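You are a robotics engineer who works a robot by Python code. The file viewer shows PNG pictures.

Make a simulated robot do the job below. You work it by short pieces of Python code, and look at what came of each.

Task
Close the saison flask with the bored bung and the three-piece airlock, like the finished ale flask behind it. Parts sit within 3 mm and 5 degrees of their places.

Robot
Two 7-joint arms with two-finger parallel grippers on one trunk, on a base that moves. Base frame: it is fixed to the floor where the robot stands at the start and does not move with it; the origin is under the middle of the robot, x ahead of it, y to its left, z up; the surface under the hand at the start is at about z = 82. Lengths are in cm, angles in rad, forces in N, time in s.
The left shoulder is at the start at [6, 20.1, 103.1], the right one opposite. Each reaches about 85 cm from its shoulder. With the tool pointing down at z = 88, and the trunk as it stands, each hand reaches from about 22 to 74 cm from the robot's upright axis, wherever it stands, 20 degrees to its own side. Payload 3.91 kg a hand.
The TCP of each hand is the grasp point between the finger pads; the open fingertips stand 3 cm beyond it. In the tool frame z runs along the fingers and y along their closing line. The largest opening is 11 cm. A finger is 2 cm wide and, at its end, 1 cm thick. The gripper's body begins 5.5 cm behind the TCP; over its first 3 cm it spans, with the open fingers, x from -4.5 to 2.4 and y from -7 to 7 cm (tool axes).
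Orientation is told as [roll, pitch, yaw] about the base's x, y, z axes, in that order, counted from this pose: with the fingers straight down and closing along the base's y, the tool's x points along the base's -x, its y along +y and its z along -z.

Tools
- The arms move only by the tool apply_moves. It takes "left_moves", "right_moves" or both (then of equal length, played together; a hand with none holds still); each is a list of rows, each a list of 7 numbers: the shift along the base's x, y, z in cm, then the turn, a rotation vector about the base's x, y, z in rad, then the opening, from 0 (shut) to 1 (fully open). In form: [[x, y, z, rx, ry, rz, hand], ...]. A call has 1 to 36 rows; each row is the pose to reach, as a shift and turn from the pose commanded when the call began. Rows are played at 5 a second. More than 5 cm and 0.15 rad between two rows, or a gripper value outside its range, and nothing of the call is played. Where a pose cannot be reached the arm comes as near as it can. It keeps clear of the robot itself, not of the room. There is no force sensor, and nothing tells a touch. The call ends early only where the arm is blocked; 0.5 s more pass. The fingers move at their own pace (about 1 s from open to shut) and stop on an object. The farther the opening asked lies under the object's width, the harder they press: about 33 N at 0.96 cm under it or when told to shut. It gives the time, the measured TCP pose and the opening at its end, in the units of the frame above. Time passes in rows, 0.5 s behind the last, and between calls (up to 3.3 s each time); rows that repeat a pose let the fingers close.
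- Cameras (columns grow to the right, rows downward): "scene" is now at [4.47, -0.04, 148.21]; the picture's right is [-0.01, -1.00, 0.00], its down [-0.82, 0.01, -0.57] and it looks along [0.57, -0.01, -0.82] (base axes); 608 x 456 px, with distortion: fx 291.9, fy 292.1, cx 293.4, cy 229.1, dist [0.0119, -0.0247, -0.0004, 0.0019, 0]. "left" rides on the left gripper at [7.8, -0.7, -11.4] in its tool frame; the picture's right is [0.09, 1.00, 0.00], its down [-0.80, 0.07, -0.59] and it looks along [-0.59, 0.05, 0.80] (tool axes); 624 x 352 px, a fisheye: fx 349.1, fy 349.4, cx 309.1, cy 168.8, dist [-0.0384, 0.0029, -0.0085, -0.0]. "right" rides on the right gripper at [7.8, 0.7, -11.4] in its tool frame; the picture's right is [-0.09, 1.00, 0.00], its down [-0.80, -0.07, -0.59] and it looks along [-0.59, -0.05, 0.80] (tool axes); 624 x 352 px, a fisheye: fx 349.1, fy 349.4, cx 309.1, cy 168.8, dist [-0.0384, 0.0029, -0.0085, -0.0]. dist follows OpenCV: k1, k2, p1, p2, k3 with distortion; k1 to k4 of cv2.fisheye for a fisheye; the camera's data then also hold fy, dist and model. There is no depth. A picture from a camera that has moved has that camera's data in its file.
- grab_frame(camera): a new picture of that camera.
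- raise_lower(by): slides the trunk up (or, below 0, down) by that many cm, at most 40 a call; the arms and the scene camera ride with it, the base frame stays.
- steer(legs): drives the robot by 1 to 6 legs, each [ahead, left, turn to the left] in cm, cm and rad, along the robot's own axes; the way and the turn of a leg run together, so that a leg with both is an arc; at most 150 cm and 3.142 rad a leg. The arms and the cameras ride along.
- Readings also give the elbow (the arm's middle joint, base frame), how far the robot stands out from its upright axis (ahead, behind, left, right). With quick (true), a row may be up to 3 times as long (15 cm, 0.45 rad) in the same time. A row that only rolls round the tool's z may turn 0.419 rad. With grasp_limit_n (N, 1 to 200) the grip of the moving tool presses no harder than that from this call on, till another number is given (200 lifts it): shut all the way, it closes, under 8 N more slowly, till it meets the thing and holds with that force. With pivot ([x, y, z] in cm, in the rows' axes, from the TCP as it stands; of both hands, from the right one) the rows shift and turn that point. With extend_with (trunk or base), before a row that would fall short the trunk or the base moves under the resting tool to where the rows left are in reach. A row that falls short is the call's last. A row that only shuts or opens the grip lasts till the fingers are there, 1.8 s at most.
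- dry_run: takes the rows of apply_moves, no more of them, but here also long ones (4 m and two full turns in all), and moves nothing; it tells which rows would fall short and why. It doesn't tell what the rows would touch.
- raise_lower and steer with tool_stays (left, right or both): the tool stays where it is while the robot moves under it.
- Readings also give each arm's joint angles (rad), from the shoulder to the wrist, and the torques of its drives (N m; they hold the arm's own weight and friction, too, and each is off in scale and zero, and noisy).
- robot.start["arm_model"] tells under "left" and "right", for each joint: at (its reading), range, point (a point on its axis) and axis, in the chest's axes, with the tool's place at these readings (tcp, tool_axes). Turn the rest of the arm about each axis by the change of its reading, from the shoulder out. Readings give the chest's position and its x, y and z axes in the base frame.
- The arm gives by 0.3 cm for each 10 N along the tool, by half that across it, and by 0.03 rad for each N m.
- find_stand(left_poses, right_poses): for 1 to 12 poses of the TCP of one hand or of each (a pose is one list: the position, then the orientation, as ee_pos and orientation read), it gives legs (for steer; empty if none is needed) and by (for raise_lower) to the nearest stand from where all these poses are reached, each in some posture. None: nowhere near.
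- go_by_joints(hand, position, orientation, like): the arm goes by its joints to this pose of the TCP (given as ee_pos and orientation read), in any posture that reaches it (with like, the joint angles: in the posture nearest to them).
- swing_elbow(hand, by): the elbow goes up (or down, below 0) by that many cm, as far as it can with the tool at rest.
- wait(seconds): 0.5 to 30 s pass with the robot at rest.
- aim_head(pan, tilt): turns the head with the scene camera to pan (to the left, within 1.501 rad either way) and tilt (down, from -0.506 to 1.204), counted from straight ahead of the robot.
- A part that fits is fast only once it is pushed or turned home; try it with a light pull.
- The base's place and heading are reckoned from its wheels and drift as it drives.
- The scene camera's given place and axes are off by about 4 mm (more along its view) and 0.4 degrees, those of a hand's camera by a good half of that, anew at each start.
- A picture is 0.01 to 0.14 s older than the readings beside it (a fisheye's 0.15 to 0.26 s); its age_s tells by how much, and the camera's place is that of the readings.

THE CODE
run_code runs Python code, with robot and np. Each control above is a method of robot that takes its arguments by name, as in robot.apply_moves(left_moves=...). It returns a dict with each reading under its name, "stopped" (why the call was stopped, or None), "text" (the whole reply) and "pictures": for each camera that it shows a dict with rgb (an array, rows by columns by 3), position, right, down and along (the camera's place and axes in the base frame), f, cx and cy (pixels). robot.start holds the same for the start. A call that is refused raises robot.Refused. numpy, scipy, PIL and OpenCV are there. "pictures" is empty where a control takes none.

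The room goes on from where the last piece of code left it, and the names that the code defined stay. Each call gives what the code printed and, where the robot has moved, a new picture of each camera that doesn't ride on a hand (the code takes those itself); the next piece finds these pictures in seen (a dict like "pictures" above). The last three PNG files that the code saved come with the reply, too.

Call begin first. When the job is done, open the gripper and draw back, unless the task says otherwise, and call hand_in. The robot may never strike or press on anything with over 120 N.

Request:
begin()

```text
The code runs in /workdir/runs/start0.
t: 0.0
left_ee_pos: [37.94, 29.71, 121.08]
left_orientation: [0.0, 0.0, -0.001]
left_gripper_width: 11.01
left_joint angles: [-0.079, 0.037, 0.058, 1.349, -0.358, 1.791, 0.065]
left_joint torques: [-2.26, -6.28, 1.94, -6.2, 0.05, 0.02, 0.02]
left_elbow: [7.32, 31.38, 135.02]
right_ee_pos: [35.98, -11.26, 120.09]
right_orientation: [-0.001, 0.0, 0.0]
right_gripper_width: 11.02
right_joint angles: [-0.405, 0.166, 0.251, 1.447, -0.321, 1.747, 0.634]
right_joint torques: [-2.96, -6.28, 1.36, -5.63, 0.1, 0.07, 0.0]
right_elbow: [11.21, -29.72, 135.32]
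trunk travel left (down, up): [-47.5, 11.5]
robot x, y, heading: [-0.1, 0.13, -0.001]
stands out: [42.3, 28.7, 38.1, 37.3]
chest position: [0.13, -0.06, 103.2]
chest axes: [[1.0, 0.0, -0.0012], [0.0, 1.0, -0.0003], [0.0012, 0.0003, 1.0]]
head pan, tilt: [-0.012, 0.958]
at 0 s; pictures: scene
```

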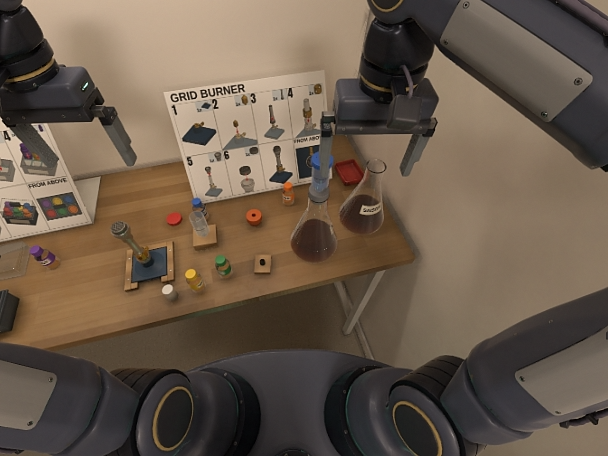

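```python
from PIL import Image
import cv2
print(robot.start.keys())
def sv(p,name,s=1,box=None):
    im=Image.fromarray(p['rgb'])
    if box: im=im.crop(box)
    im=im.resize((int(im.width*s),int(im.height*s)),Image.LANCZOS); im.save(name)
P={}
for c in ['scene','left','right']:
    r=robot.grab_frame(camera=c)
    P[c]=r['pictures'][c]
    print({k:v for k,v in P[c].items() if k!='rgb'})
sv(P['scene'],'s.png',4,(120,130,420,320))
sv(P['left'],'l.png',2)
sv(P['right'],'r.png',2)
print(robot.start['arm_model'])
```

```text
dict_keys(['stopped', 'text', 't', 'left_ee_pos', 'left_orientation', 'left_gripper_width', 'left_joint angles', 'left_joint torques', 'left_elbow', 'right_ee_pos', 'right_orientation', 'right_gripper_width', 'right_joint angles', 'right_joint torques', 'right_elbow', 'trunk travel left (down, up)', 'robot x, y, heading', 'stands out', 'chest position', 'chest axes', 'head pan, tilt', 'pictures', 'arm_model'])
{'position': array([ 4.4700e+00, -4.0000e-02,  1.4821e+02]), 'right': array([-1.210e-02, -9.999e-01,  3.000e-04]), 'down': array([-0.8183,  0.0097, -0.5747]), 'along': array([ 0.5747, -0.0072, -0.8183]), 'f': 291.9, 'cx': 293.4, 'cy': 229.1, 'fy': 292.1, 'dist': array([ 0.0119, -0.0247, -0.0004,  0.0019,  0.    ]), 'model': 'radial', 'age_s': 0.019}
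{'position': array([ 29.93,  28.97, 132.44]), 'right': array([-0.0887,  0.996 , -0.0011]), 'down': array([0.8017, 0.0719, 0.5934]), 'along': array([ 0.5911,  0.0518, -0.8049]), 'f': 349.1, 'cx': 309.1, 'cy': 168.8, 'fy': 349.4, 'dist': array([-0.0384,  0.0029, -0.0085, -0.    ]), 'model': 'fisheye', 'age_s': 0.199}
{'position': array([ 28.25, -10.52, 131.49]), 'right': array([8.800e-02, 9.961e-01, 2.000e-04]), 'down': array([ 0.8019, -0.071 ,  0.5932]), 'along': array([ 0.5908, -0.0521, -0.8051]), 'f': 349.1, 'cx': 309.1, 'cy': 168.8, 'fy': 349.4, 'dist': array([-0.0384,  0.0029, -0.0085, -0.    ]), 'model': 'fisheye', 'age_s': 0.212}
{'left': {'at': [-0.07906, 0.03752, 0.05794, 1.34984, -0.35762, 1.78984, 0.06475], 'range': [[-2.25147, 2.25147], [-1.46608, 2.05949], [-2.56563, 2.56563], [0.03491, 2.6529], [-2.86234, 2.86234], [-2.00713, 2.00713], [-3.00197, 3.00197]], 'point': [[5.89, 14.59, -15.08], [5.88, 20.11, 0.04], [6.24, 23.55, 9.57], [7.1, 31.58, 31.8], [16.82, 30.95, 33.99], [37.48, 29.61, 38.62], [37.49, 29.61, 31.62]], 'axis': [[-0.0011, 0.3426, 0.9395], [0.0794, 0.9365, -0.3414], [-0.0362, -0.3396, -0.9399], [0.137, 0.9299, -0.3413], [-0.9738, 0.0633, -0.2185], [0.0647, 0.9979, 0.0004], [-0.0012, -0.0003, 1.0]], 'slides': [False, False, False, False, False, False, False], 'tcp': [37.51, 29.62, 18.12], 'tool_axes': [[-1.0, 0.0, -0.0012], [0.0, 1.0, 0.0003], [0.0012, 0.0003, -1.0]]}, 'right': {'at': [-0.40474, 0.16528, 0.25063, 1.44635, -0.32079, 1.74655, 0.63408], 'range': [[-2.25147, 2.25147], [-1.46608, 2.05949], [-2.56563, 2.56563], [0.03491, 2.6529], [-2.86234, 2.86234], [-2.00713, 2.00713], [-3.00197, 3.00197]], 'point': [[5.89, -14.65, -15.09], [5.88, -20.17, 0.02], [7.4, -22.99, 9.64], [10.95, -29.56, 32.1], [18.87, -23.74, 33.85], [35.7, -11.37, 37.59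], [35.7, -11.37, 30.59]], 'axis': [[0.0011, 0.3432, -0.9393], [-0.3942, 0.8634, 0.315], [0.1501, -0.2777, 0.9489], [-0.6068, 0.7319, 0.3101], [0.7932, 0.583, 0.176], [-0.5922, 0.8058, -0.0002], [0.0011, 0.0005, -1.0]], 'slides': [False, False, False, False, False, False, False], 'tcp': [35.72, -11.36, 17.09], 'tool_axes': [[-1.0, 0.0003, -0.0011], [0.0003, 1.0, 0.0005], [0.0011, 0.0005, -1.0]]}}
at 0 s; pictures: s.png, l.png, r.png
```

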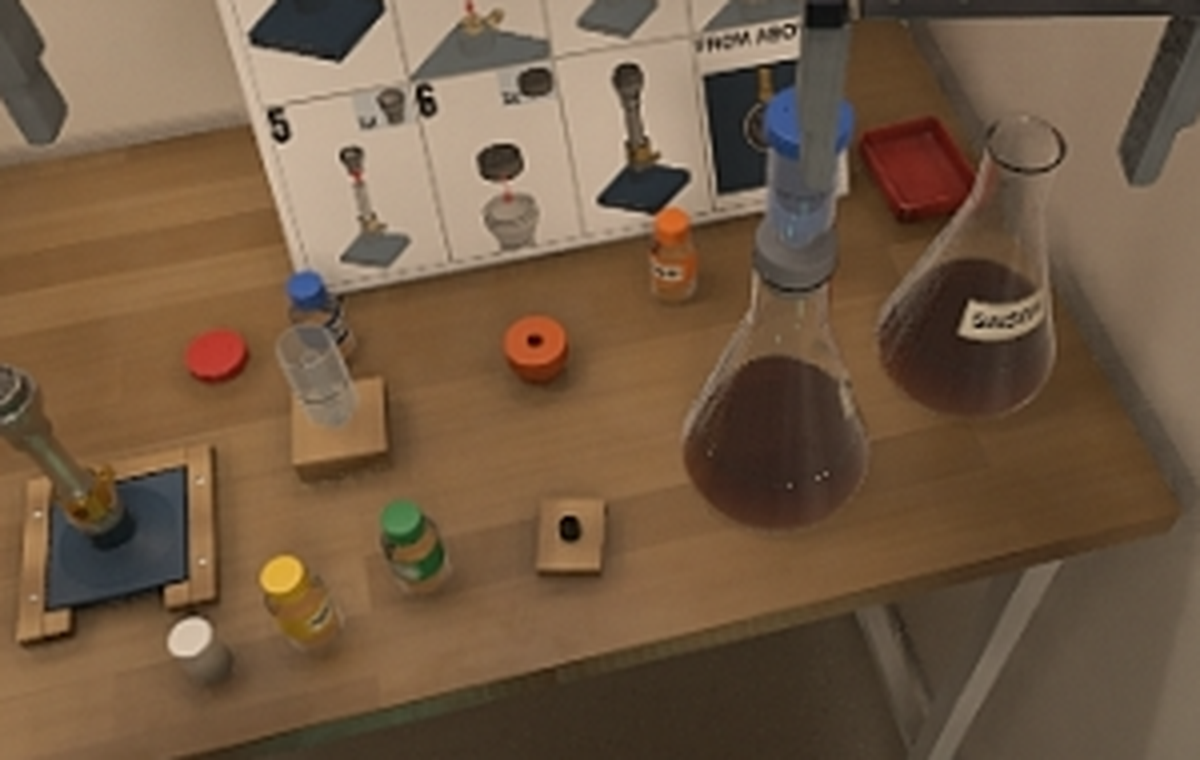

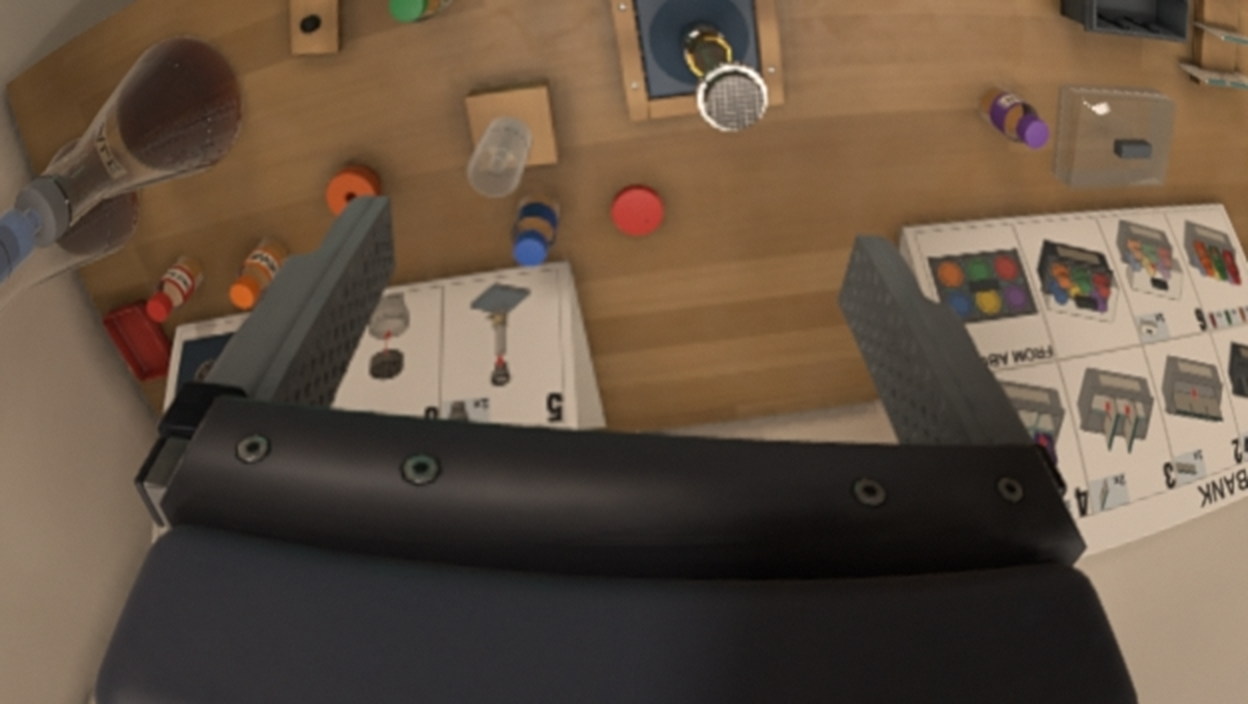

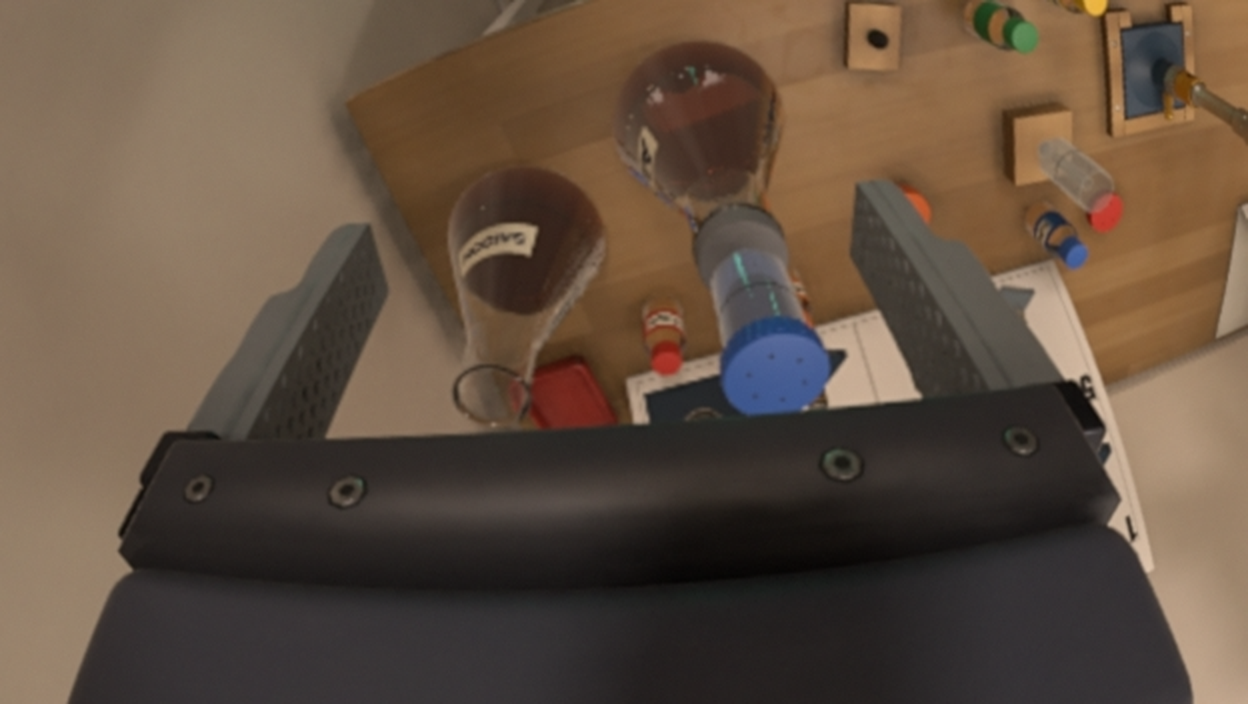

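```python
from scipy.spatial.transform import Rotation as Rot
np.set_printoptions(precision=3,suppress=True)
def Kof(p): return np.array([[p['f'],0,p['cx']],[0,p['fy'],p['cy']],[0,0,1.]])
def Rc(p): return np.array([p['right'],p['down'],p['along']]).T
def ray(p,uv):
    uv=np.array(uv,float).reshape(1,1,2)
    if p['model']=='fisheye': n=cv2.fisheye.undistortPoints(uv,Kof(p),np.array(p['dist'],float))
    else: n=cv2.undistortPoints(uv,Kof(p),np.array(p['dist'],float))
    d=Rc(p)@np.array([n[0,0,0],n[0,0,1],1.]); return np.array(p['position'],float),d/np.linalg.norm(d)
def proj(p,X):
    X=np.array(X,float).reshape(-1,3)
    c=(X-p['position'])@Rc(p)
    if p['model']=='fisheye':
        r=np.hypot(c[:,0],c[:,1]); th=np.arctan2(r,c[:,2]); k=p['dist']
        td=th*(1+k[0]*th**2+k[1]*th**4+k[2]*th**6+k[3]*th**8)
        s=td/np.maximum(r,1e-9)
        return np.c_[p['f']*c[:,0]*s+p['cx'],p['fy']*c[:,1]*s+p['cy']]
    u,_=cv2.projectPoints(c.reshape(-1,1,3),np.zeros(3),np.zeros(3),Kof(p),np.array(p['dist'],float))
    return u.reshape(-1,2)
def onz(p,uv,z):
    o,d=ray(p,uv); return o+d*(z-o[2])/d[2]
def tri(obs):
    A=np.zeros((3,3));b=np.zeros(3);rs=[]
    for p,uv in obs:
        o,d=ray(p,uv);M=np.eye(3)-np.outer(d,d);A+=M;b+=M@o;rs.append((o,M))
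    X=np.linalg.solve(A,b); return X,[round(float(np.linalg.norm(M@(X-o))),2) for o,M in rs]
S=lambda x,y:(120+x/4-.375,130+y/4-.375)
H=lambda x,y:(x/2-.25,y/2-.25)
print('bung top',tri([(P['scene'],S(535,341)),(P['left'],H(351,197))]))
print('black',tri([(P['scene'],S(570,523)),(P['left'],H(309,24)),(P['right'],H(879,39))]))
print('red lid',tri([(P['scene'],S(216,353)),(P['left'],H(637,211)),(P['right'],H(1106,212))]))
print('body top',tri([(P['scene'],S(306,347)),(P['left'],H(494,172)),(P['right'],H(1094,189))]))
print('blue lid',tri([(P['scene'],S(810,115)),(P['right'],H(776,377))]))
print('saison mouth',tri([(P['scene'],S(1026,143)),(P['right'],H(492,395))]))
print('table corner',tri([(P['scene'],S(1178,505)),(P['right'],H(349,102)),(P['left'],H(6,85))]))
print('blue bottle',tri([(P['scene'],S(306,285)),(P['right'],H(1075,255)),(P['left'],H(530,251))]))
print('green bottle',tri([(P['scene'],S(402,517)),(P['right'],H(1022,37))]))
print('burner',tri([(P['scene'],S(5,390)),(P['left'],H(733,98))]))
```

```text
bung top (array([52.677, 10.21 , 86.059]), [0.21, 0.21])
black (array([38.902,  7.123, 84.908]), [0.62, 0.22, 0.64])
red lid (array([53.349, 32.355, 83.855]), [0.4, 0.07, 0.43])
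body top (array([46.969, 22.635, 92.701]), [0.38, 0.13, 0.5])
blue lid (array([ 45.352,  -5.922, 111.832]), [0.32, 0.32])
saison mouth (array([ 50.564, -18.458, 105.39 ]), [0.44, 0.44])
table corner (array([ 40.584, -31.259,  83.42 ]), [0.65, 0.72, 0.36])
blue bottle (array([54.304, 24.747, 89.731]), [0.45, 0.43, 0.08])
green bottle (array([36.568, 15.721, 90.545]), [0.46, 0.46])
burner (array([39.378, 35.18 , 99.423]), [0.32, 0.32])
at 0 s; pictures: none, as the robot has not moved
```

```python
R0=np.diag([-1.,1,-1])
ST=dict(robot.start)
def Rof(o): return Rot.from_euler('xyz',o).as_matrix()@R0
def eul(R): return Rot.from_matrix(R@R0.T).as_euler('xyz')
GR={'left':1.0,'right':1.0}
def upd(r):
    for k,v in r.items():
        if k not in('pictures',): ST[k]=v
    return r
def pose(h): return np.array(ST[h+'_ee_pos'],float),Rof(ST[h+'_orientation'])
def rep(h=None):
    for a in ([h] if h else ['left','right']):
        print(a,'t',ST['t'],'pos',ST[a+'_ee_pos'],'ori',ST[a+'_orientation'],'w',ST[a+'_gripper_width'],'q',ST[a+'_joint angles'],'elbow',ST[a+'_elbow'],'stopped',ST['stopped'])
def rows_to(h,pos=None,R=None,g=None,step=3.0,astep=0.1,hold=0):
    p0,Ra=pose(h)
    d=np.zeros(3) if pos is None else np.array(pos,float)-p0
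    if R is not None and np.shape(R)==(3,): R=Rof(R)
    rv=np.zeros(3) if R is None else Rot.from_matrix(R@Ra.T).as_rotvec()
    g=GR[h] if g is None else g
    n=max(1,int(np.ceil(max(np.linalg.norm(d)/step,np.linalg.norm(rv)/astep))))
    rows=[list(d*(i+1)/n)+list(rv*(i+1)/n)+[g] for i in range(n)]
    rows+= [rows[-1]]*hold
    return [[float(x) for x in r] for r in rows]
def play(h,rows,**kw):
    r=robot.apply_moves(**{h+'_moves':rows},**kw); upd(r); GR[h]=rows[-1][6]
    if r['stopped']: print('STOPPED',r['stopped'])
    return r
def go(h,pos=None,R=None,g=None,step=3.0,astep=0.1,hold=0,quiet=False,**kw):
    rows=rows_to(h,pos,R,g,step,astep,hold)
    assert len(rows)<=36,len(rows)
    r=play(h,rows,**kw)
    if not quiet: rep(h)
    return r
def dry(h,pos=None,R=None):
    r=robot.dry_run(**{h+'_moves':rows_to(h,pos,R,None,4,0.12)}); print(r['text']); return r
def shot(c):
    r=robot.grab_frame(camera=c); return r['pictures'][c]
def view(p,name,box=None,s=2,marks=None,grid=0):
    from PIL import ImageDraw
    im=Image.fromarray(p['rgb'])
    if box is None: box=(0,0,im.width,im.height)
    box=tuple(int(b) for b in box)
    im=im.crop(box); im=im.resize((int(im.width*s),int(im.height*s)),Image.BICUBIC)
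    d=ImageDraw.Draw(im)
    if grid:
        for x in range((box[0]//grid+1)*grid,box[2],grid):
            X=(x-box[0]+.5)*s; d.line([X,0,X,8],fill=(255,255,0)); d.text((X+2,8),str(x),fill=(255,255,0))
        for y in range((box[1]//grid+1)*grid,box[3],grid):
            Y=(y-box[1]+.5)*s; d.line([0,Y,8,Y],fill=(255,255,0)); d.text((10,Y-5),str(y),fill=(255,255,0))
    if marks is not None:
        for u,v in np.array(marks).reshape(-1,2):
            X=(u-box[0]+.5)*s;Y=(v-box[1]+.5)*s; d.ellipse([X-1,Y-1,X+1,Y+1],fill=(0,255,0))
    im.save(name)
dry('left',[46,19,105],[0,0,0])
r=go('left',[46,19,105],[0,0,0])
print(r['text'])
L1=shot('left'); view(L1,'l.png')
```

```text
every row is in reach
left t 2.4 pos [45.7, 19.05, 104.87] ori [0.0, 0.0, -0.001] w 11.01 q [-0.15, 0.344, 0.089, 1.592, -0.382, 1.311, 0.354] elbow [17.39, 29.64, 133.62] stopped None
t: 2.4
left_ee_pos: [45.7, 19.05, 104.87]
left_orientation: [0.0, 0.0, -0.001]
left_gripper_width: 11.01
left_joint angles: [-0.15, 0.344, 0.089, 1.592, -0.382, 1.311, 0.354]
left_joint torques: [-3.81, -10.51, 2.08, -6.2, 0.03, 0.04, 0.0]
left_elbow: [17.39, 29.64, 133.62]
right_ee_pos: [35.93, -11.31, 120.08]
right_orientation: [-0.001, 0.0, 0.0]
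right_gripper_width: 11.02
right_joint angles: [-0.405, 0.162, 0.251, 1.449, -0.319, 1.747, 0.635]
right_joint torques: [-2.97, -5.85, 1.22, -5.85, 0.13, 0.08, 0.04]
right_elbow: [11.35, -29.93, 135.36]
left joints allow a turn about the tool's z of: [3.491, -2.793]
trunk travel left (down, up): [-47.5, 11.5]
robot x, y, heading: [-0.1, 0.13, -0.001]
stands out: [50.6, 28.7, 36.5, 37.4]
chest position: [0.17, -0.08, 103.2]
chest axes: [[1.0, 0.0, -0.0015], [0.0, 1.0, -0.0001], [0.0015, 0.0001, 1.0]]
head pan, tilt: [-0.012, 0.958]
at 2 s; pictures: scene, l.png
```

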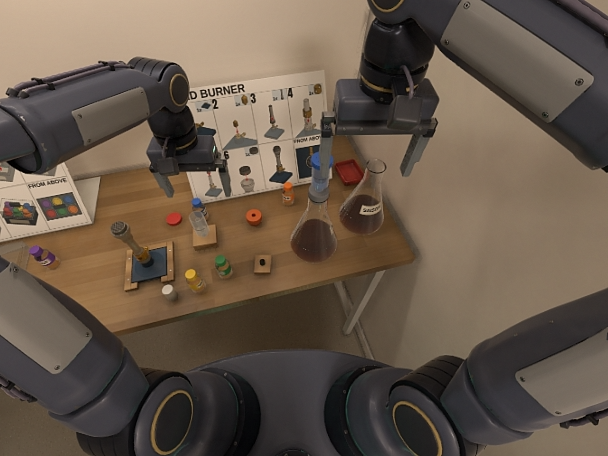

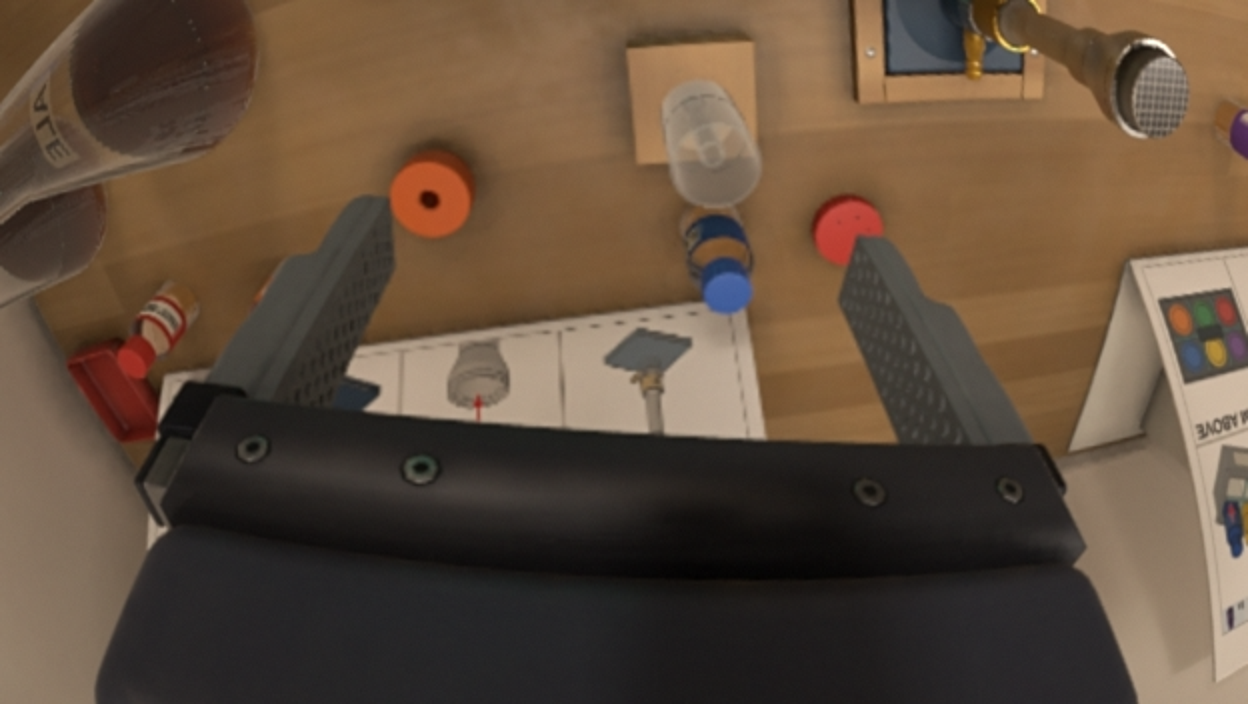

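```python
dry('left',[37,9,96],[0,0,0])
r=go('left',[37,9,103],[0,0,0])
r=go('left',[37,9,96],[0,0,0])
L2=shot('left'); view(L2,'l.png')
u=proj(L2,[38.9,7.1,84.9])[0]; view(L2,'l2.png',(u[0]-50,max(0,u[1]-50),u[0]+50,u[1]+50),8,grid=10)
view(L1,'l1.png',(300,10,400,120),8,grid=10)
```

```text
every row is in reach
left t 3.8 pos [36.95, 8.95, 103.28] ori [0.002, -0.001, -0.001] w 11.01 q [-0.37, 0.281, 0.18, 1.864, -0.372, 1.215, 0.716] elbow [14.57, 28.25, 134.94] stopped None
left t 4.8 pos [37.05, 8.98, 95.81] ori [0.0, 0.0, 0.001] w 11.01 q [-0.342, 0.393, 0.136, 1.99, -0.442, 0.977, 0.763] elbow [18.57, 27.22, 133.98] stopped None
at 5 s; pictures: scene, l.png, l2.png, l1.png
```

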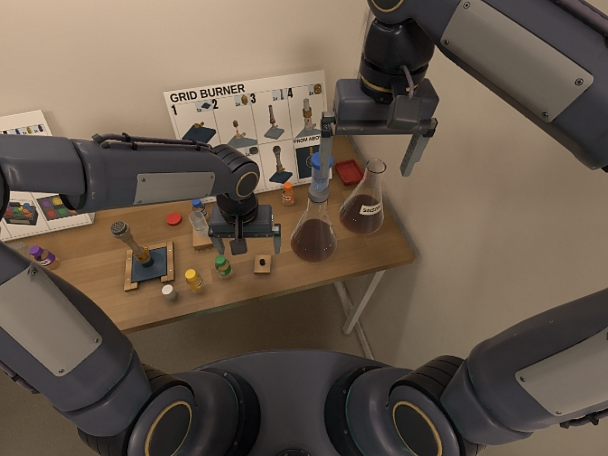

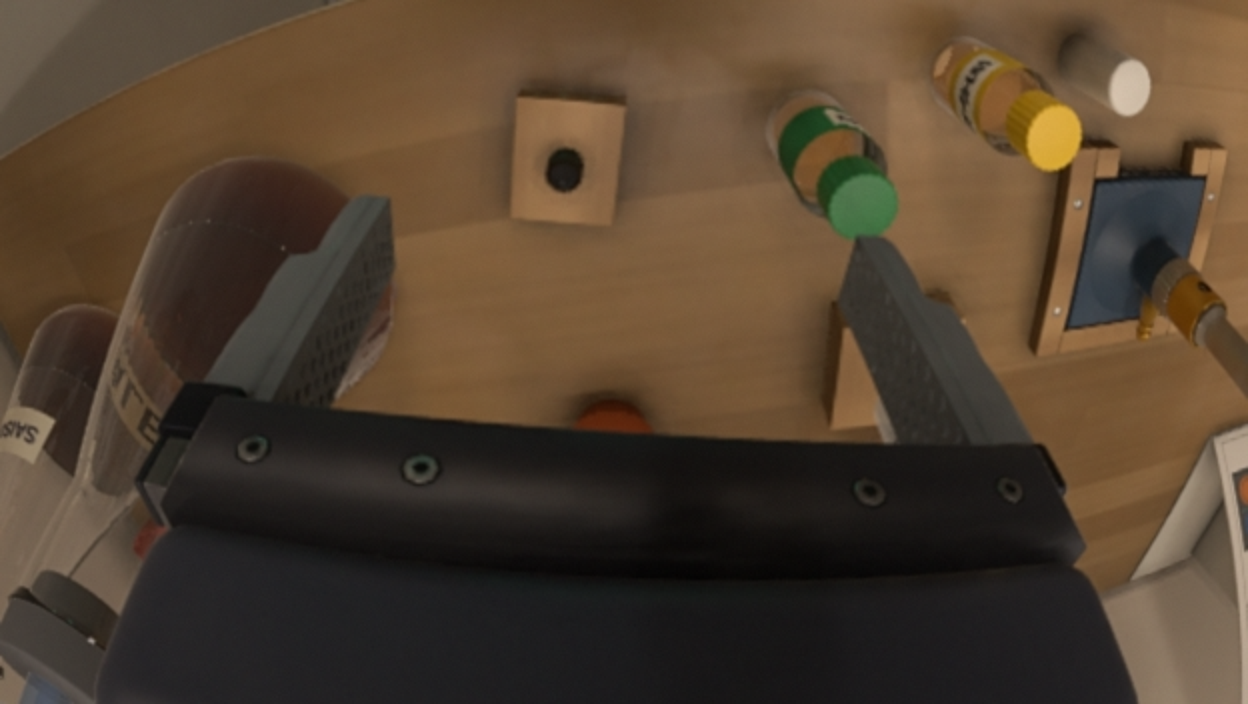

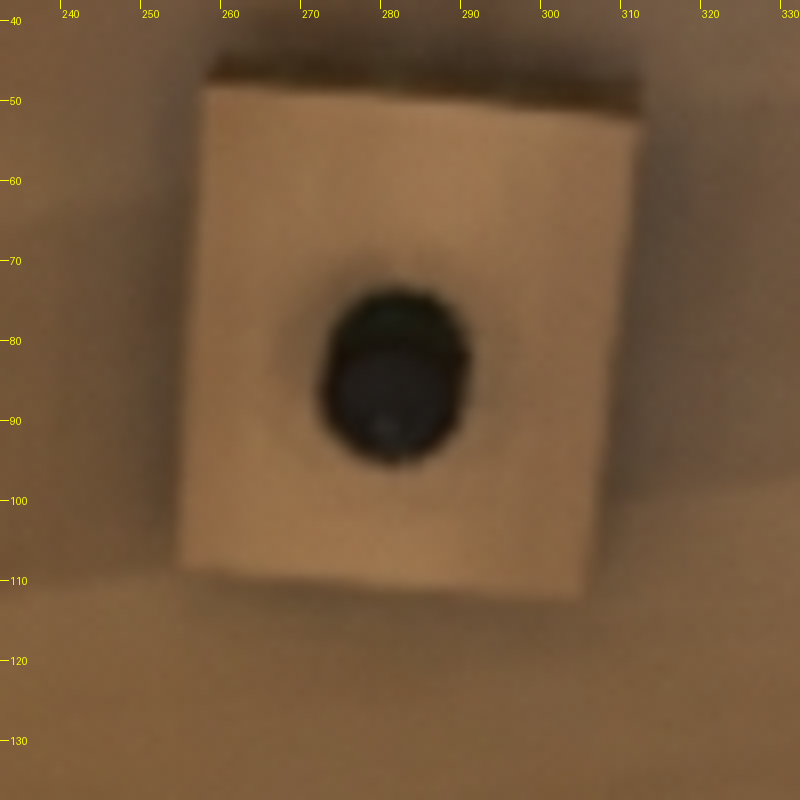

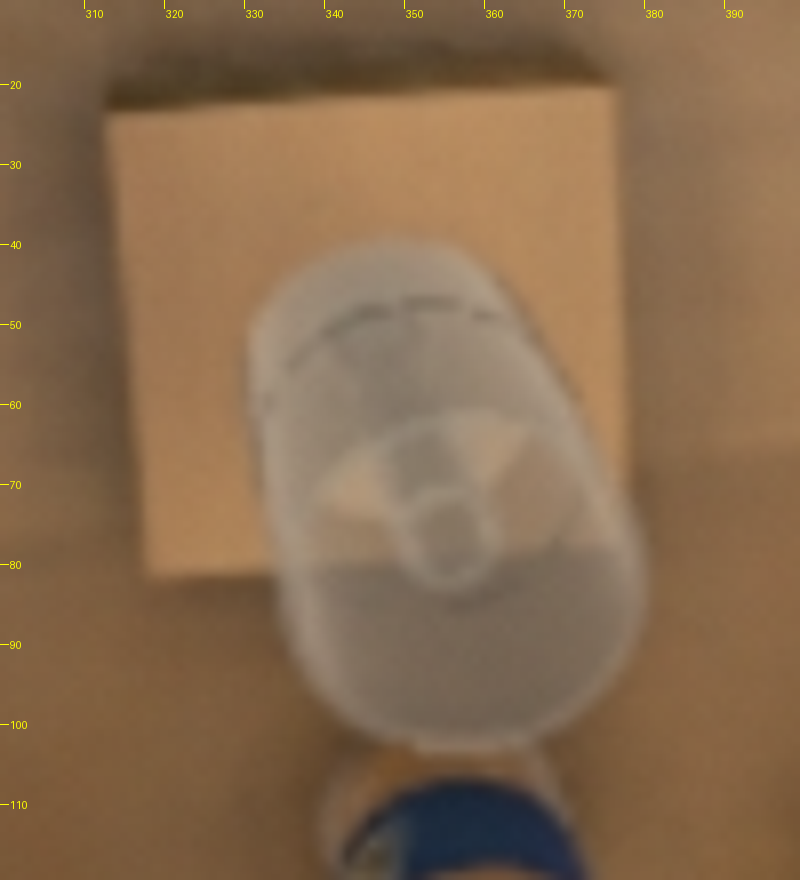

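```python
print('white',tri([(P['scene'],S(191,637)),(L2,H(1130,86))]))
print('black',tri([(P['scene'],S(570,523)),(P['left'],H(309,24)),(P['right'],H(879,39)),(L2,(281.5,87.5))]))
print('green',tri([(P['scene'],S(402,517)),(L2,H(863,204)),(P['right'],H(1022,37))]))
print('yellow',tri([(P['scene'],S(283,574)),(L2,H(1054,137))]))
print('bung',tri([(P['scene'],S(535,341)),(P['left'],H(351,197)),(L1,H(430,200))]))
print('lid',tri([(P['scene'],S(216,353)),(P['left'],H(637,211)),(L1,H(849,232))]))
view(L2,'l2.png',(510,0,600,80),8,grid=10)
# right hand back and tilt to look at the ale airlock from the side
dry('right',[32,-9,116],[0,-0.6,0])
dry('right',[35,-8,110],[0,-0.8,0])
dry('right',[35,-8,108],[0,-0.94,0])
```

```text
white (array([31.543, 28.079, 85.963]), [0.38, 0.38])
black (array([38.88 ,  7.083, 84.902]), [0.65, 0.25, 0.61, 0.13])
green (array([36.518, 15.652, 90.458]), [0.57, 0.24, 0.34])
yellow (array([33.764, 22.33 , 89.288]), [0.38, 0.38])
bung (array([52.683, 10.228, 86.033]), [0.23, 0.2, 0.04])
lid (array([53.423, 32.287, 84.094]), [0.2, 0.2, 0.2])
every row is in reach
every row is in reach
every row is in reach
at 5 s; pictures: scene, l2.png
```

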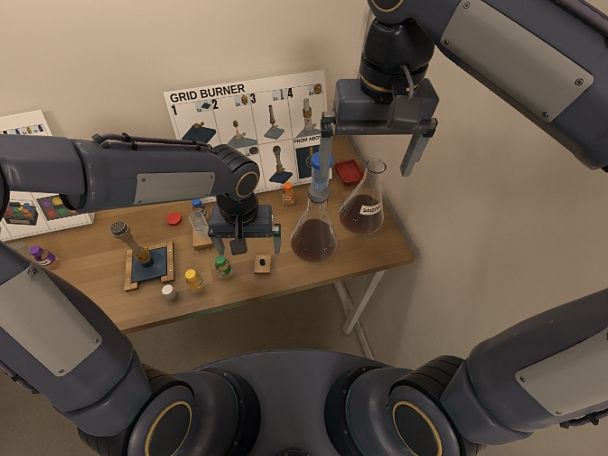

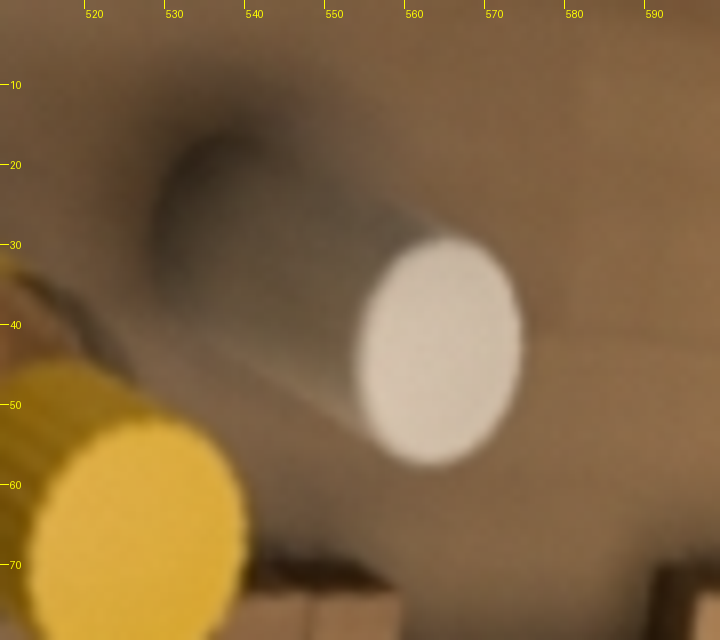

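```python
r=go('left',[36,12,107],[0,0,0])
r=go('left',[31,25,106],[0,0,0])
L3=shot('left'); view(L3,'l.png')
r=go('right',[34,-8,116],[0,-0.6,0])
r=go('right',[37,-6.5,111.5],[0,-0.94,0])
R1=shot('right'); view(R1,'r.png')
im=Image.fromarray(R1['rgb']).crop((230,0,400,220)).rotate(180).resize((170*5,220*5),Image.BICUBIC); im.save('r2.png')
```

```text
left t 6.1 pos [36.26, 11.82, 107.28] ori [0.0, 0.0, -0.001] w 11.01 q [-0.342, 0.175, 0.169, 1.826, -0.342, 1.337, 0.623] elbow [11.35, 29.7, 135.08] stopped None
left t 7.6 pos [30.76, 25.02, 105.75] ori [-0.004, 0.001, 0.002] w 11.01 q [-0.147, -0.14, -0.012, 2.035, -0.358, 1.311, 0.239] elbow [1.39, 32.38, 134.05] stopped None
right t 10.0 pos [34.04, -7.99, 116.03] ori [-0.002, -0.601, 0.007] w 11.02 q [-0.527, -0.084, 0.372, 1.969, -0.696, 1.183, 1.033] elbow [3.77, -33.0, 134.02] stopped None
right t 11.3 pos [36.92, -6.5, 111.55] ori [0.016, -0.941, -0.018] w 11.02 q [-0.525, -0.007, 0.422, 2.238, -1.258, 0.946, 1.602] elbow [5.82, -31.85, 134.98] stopped None
at 11 s; pictures: scene, l.png, r.png, r2.png
```

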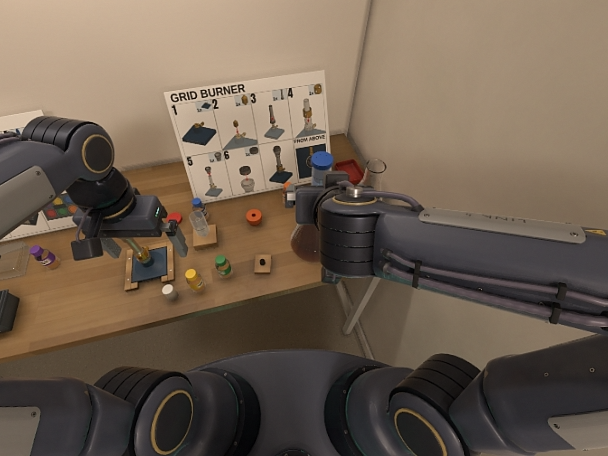

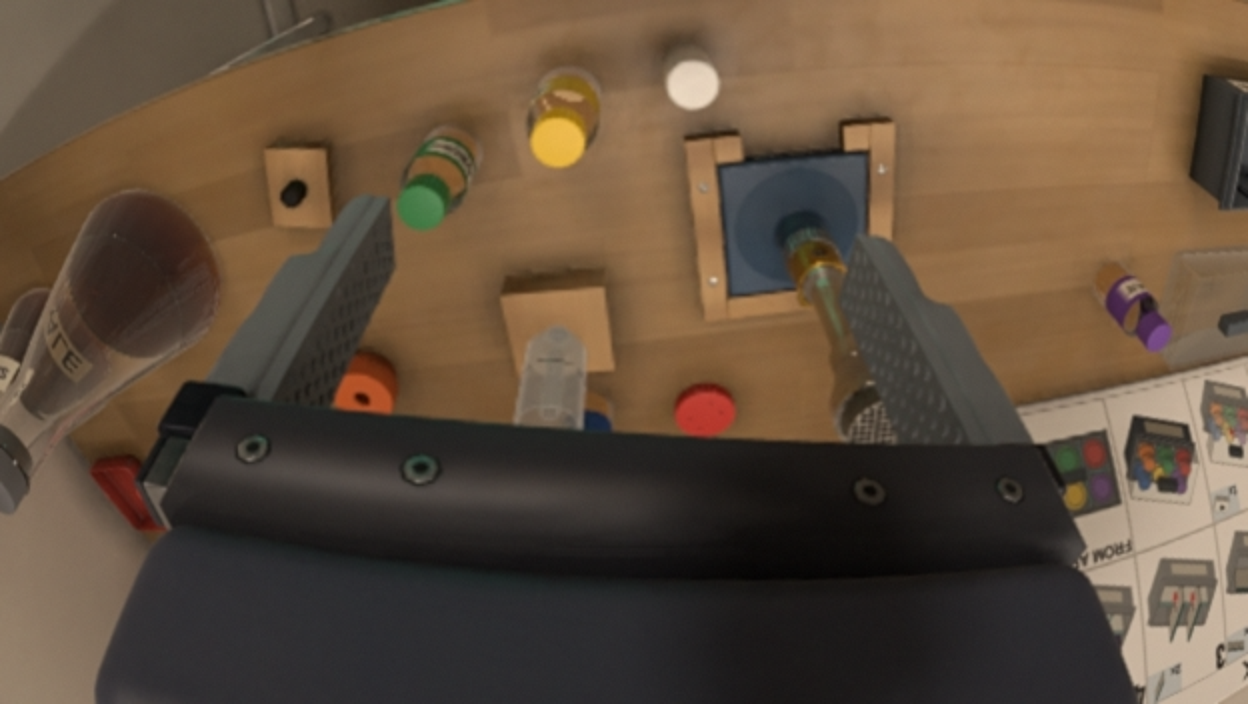

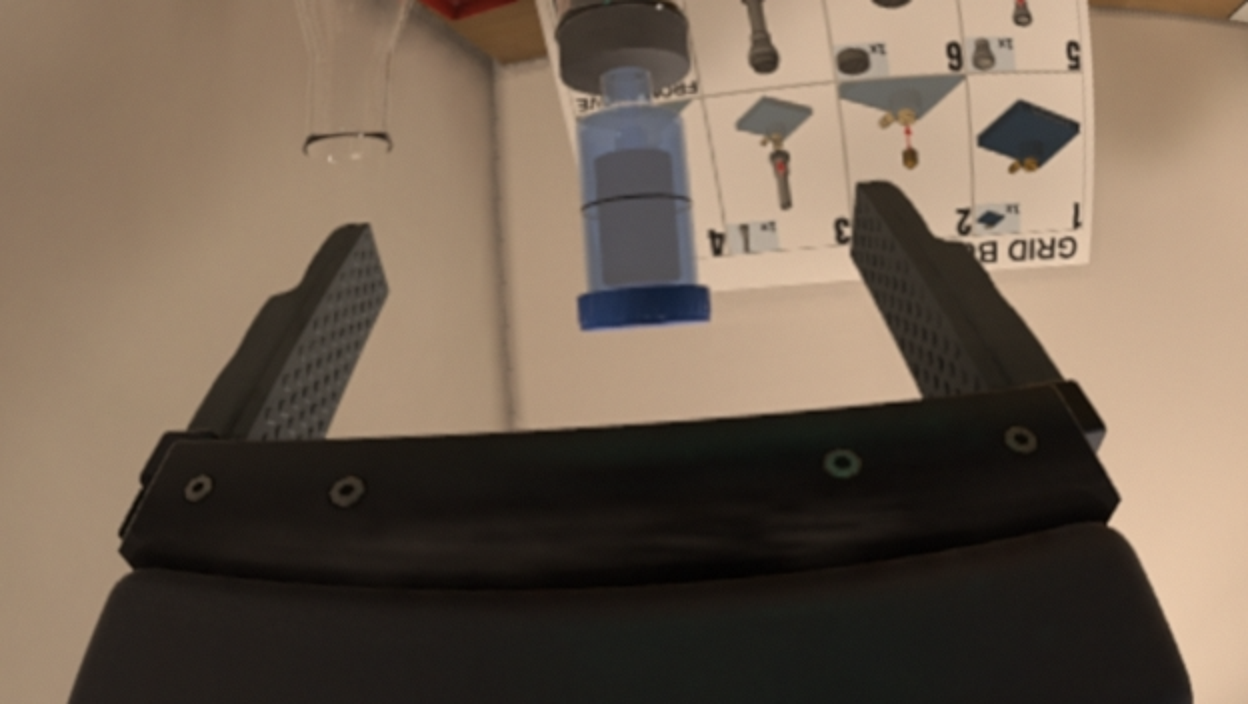

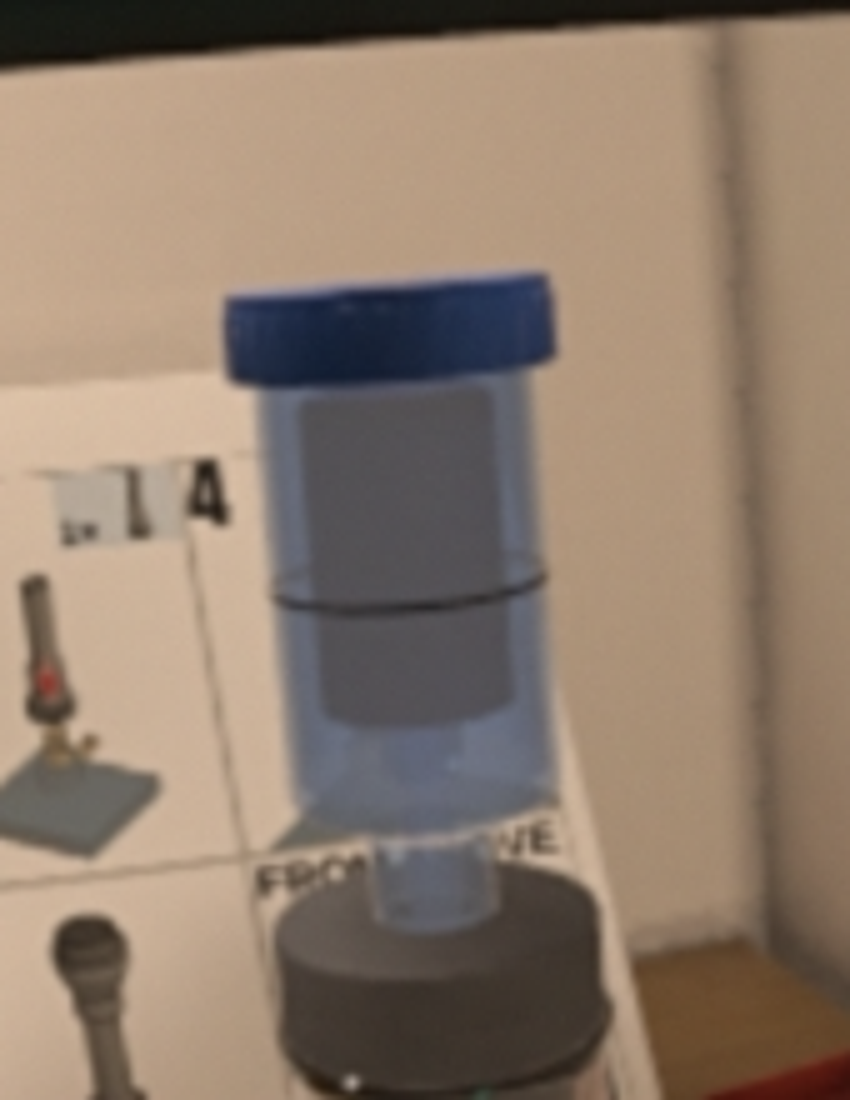

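```python
p=seen['scene']
view(P['scene'],'s.png',(300,0,608,400),3,grid=20)
for uv in [(414,256),(345,134),(100,176),(120,332)]: print(uv,onz(P['scene'],uv,82))
for uv in [(337,282),(352,315),(372,357)]: print(uv,onz(P['scene'],uv,0))
print(ST['text'])
```

```text
(414, 256) [ 42.061 -31.809  82.   ]
(345, 134) [ 92.362 -19.589  82.   ]
(100, 176) [72.33  60.797 82.   ]
(120, 332) [23.445 38.37  82.   ]
(337, 282) [ 72.743 -24.876   0.   ]
(352, 315) [ 54.322 -30.751   0.   ]
(372, 357) [ 34.103 -37.618   0.   ]
t: 11.3
left_ee_pos: [30.85, 25.07, 105.78]
left_orientation: [-0.001, 0.002, 0.001]
left_gripper_width: 11.01
left_joint angles: [-0.147, -0.136, -0.01, 2.032, -0.36, 1.312, 0.241]
left_joint torques: [-1.23, -2.85, 1.7, -6.17, 0.05, 0.03, 0.0]
left_elbow: [1.39, 32.38, 134.05]
right_ee_pos: [36.92, -6.5, 111.55]
right_orientation: [0.016, -0.941, -0.018]
right_gripper_width: 11.02
right_joint angles: [-0.525, -0.007, 0.422, 2.238, -1.258, 0.946, 1.602]
right_joint torques: [-1.45, -3.43, 0.67, -5.82, -0.57, 0.0, -0.01]
right_elbow: [5.82, -31.85, 134.98]
right joints allow a turn about the tool's z of: [1.396, -4.538]
trunk travel left (down, up): [-47.5, 11.5]
robot x, y, heading: [-0.1, 0.13, -0.001]
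stands out: [39.9, 28.7, 39.0, 39.3]
chest position: [0.08, -0.06, 103.2]
chest axes: [[1.0, 0.0, -0.0007], [0.0, 1.0, -0.0003], [0.0007, 0.0003, 1.0]]
head pan, tilt: [-0.012, 0.958]
at 11 s; pictures: s.png
```

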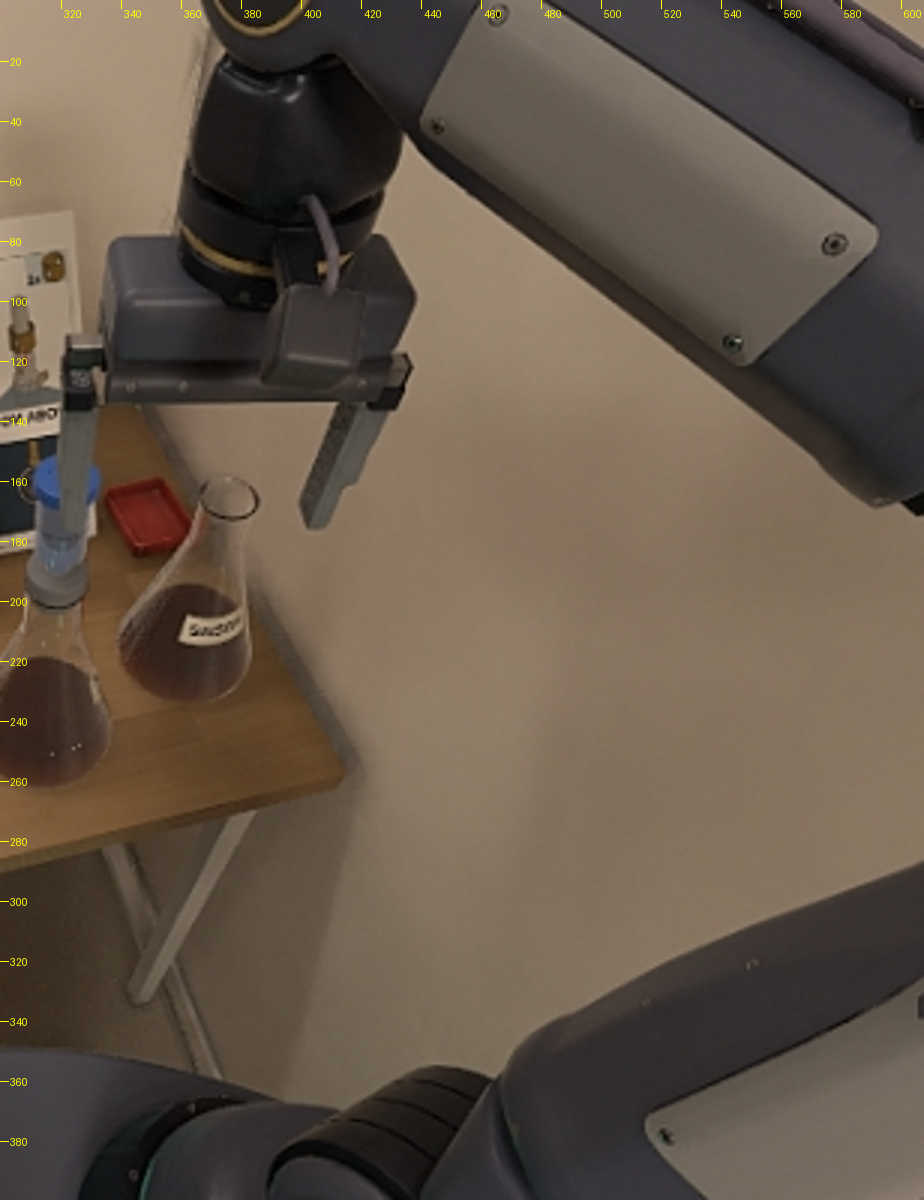

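```python
def walld(p): return float(np.dot([-0.236,0.972],np.array(p[:2])-[42,-33.5]))
def up(p,name,box,s=5,marks=None,grid=10,lines=None,gain=1.0):
    # upright view (turned by 180 deg) with raw pixel ticks
    from PIL import ImageDraw
    a=np.clip(p['rgb'].astype(float)*gain,0,255).astype(np.uint8)
    box=tuple(int(b) for b in box)
    im=Image.fromarray(a).crop(box).rotate(180); im=im.resize((int(im.width*s),int(im.height*s)),Image.BICUBIC)
    d=ImageDraw.Draw(im)
    fx=lambda u:(box[2]-u-.5)*s; fy=lambda v:(box[3]-v-.5)*s
    if grid:
        for x in range((box[0]//grid+1)*grid,box[2],grid):
            d.line([fx(x),0,fx(x),8],fill=(255,255,0)); d.text((fx(x)+2,8),str(x),fill=(255,255,0))
        for y in range((box[1]//grid+1)*grid,box[3],grid):
            d.line([0,fy(y),8,fy(y)],fill=(255,255,0)); d.text((10,fy(y)-5),str(y),fill=(255,255,0))
    if marks is not None:
        for u,v in np.array(marks).reshape(-1,2):
            d.ellipse([fx(u)-1,fy(v)-1,fx(u)+1,fy(v)+1],fill=(0,255,0))
    im.save(name)
r=upd(robot.raise_lower(by=-6)); rep()
R2=shot('right'); up(R2,'r2.png',(130,0,400,215),4.5,gain=1.3)
r=upd(robot.raise_lower(by=-3)); rep()
R3=shot('right'); up(R3,'r3.png',(130,0,400,215),4.5,gain=1.3)
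```

```text
left t 12.6 pos [30.75, 25.15, 99.88] ori [-0.001, 0.002, 0.001] w 11.01 q [-0.127, -0.138, 0.003, 2.037, -0.358, 1.309, 0.237] elbow [1.47, 32.14, 128.49] stopped None
right t 12.6 pos [36.89, -6.59, 105.56] ori [0.016, -0.941, -0.018] w 11.02 q [-0.532, -0.007, 0.414, 2.241, -1.262, 0.944, 1.604] elbow [5.83, -31.63, 129.11] stopped None
left t 13.6 pos [30.72, 25.16, 96.79] ori [-0.001, 0.002, 0.001] w 11.01 q [-0.127, -0.138, 0.003, 2.039, -0.36, 1.306, 0.237] elbow [1.42, 32.13, 125.38] stopped None
right t 13.6 pos [36.78, -6.62, 102.58] ori [0.016, -0.941, -0.018] w 11.02 q [-0.476, -0.007, 0.469, 2.244, -1.264, 0.942, 1.607] elbow [5.32, -31.67, 125.73] stopped None
at 14 s; pictures: scene, r2.png, r3.png
```

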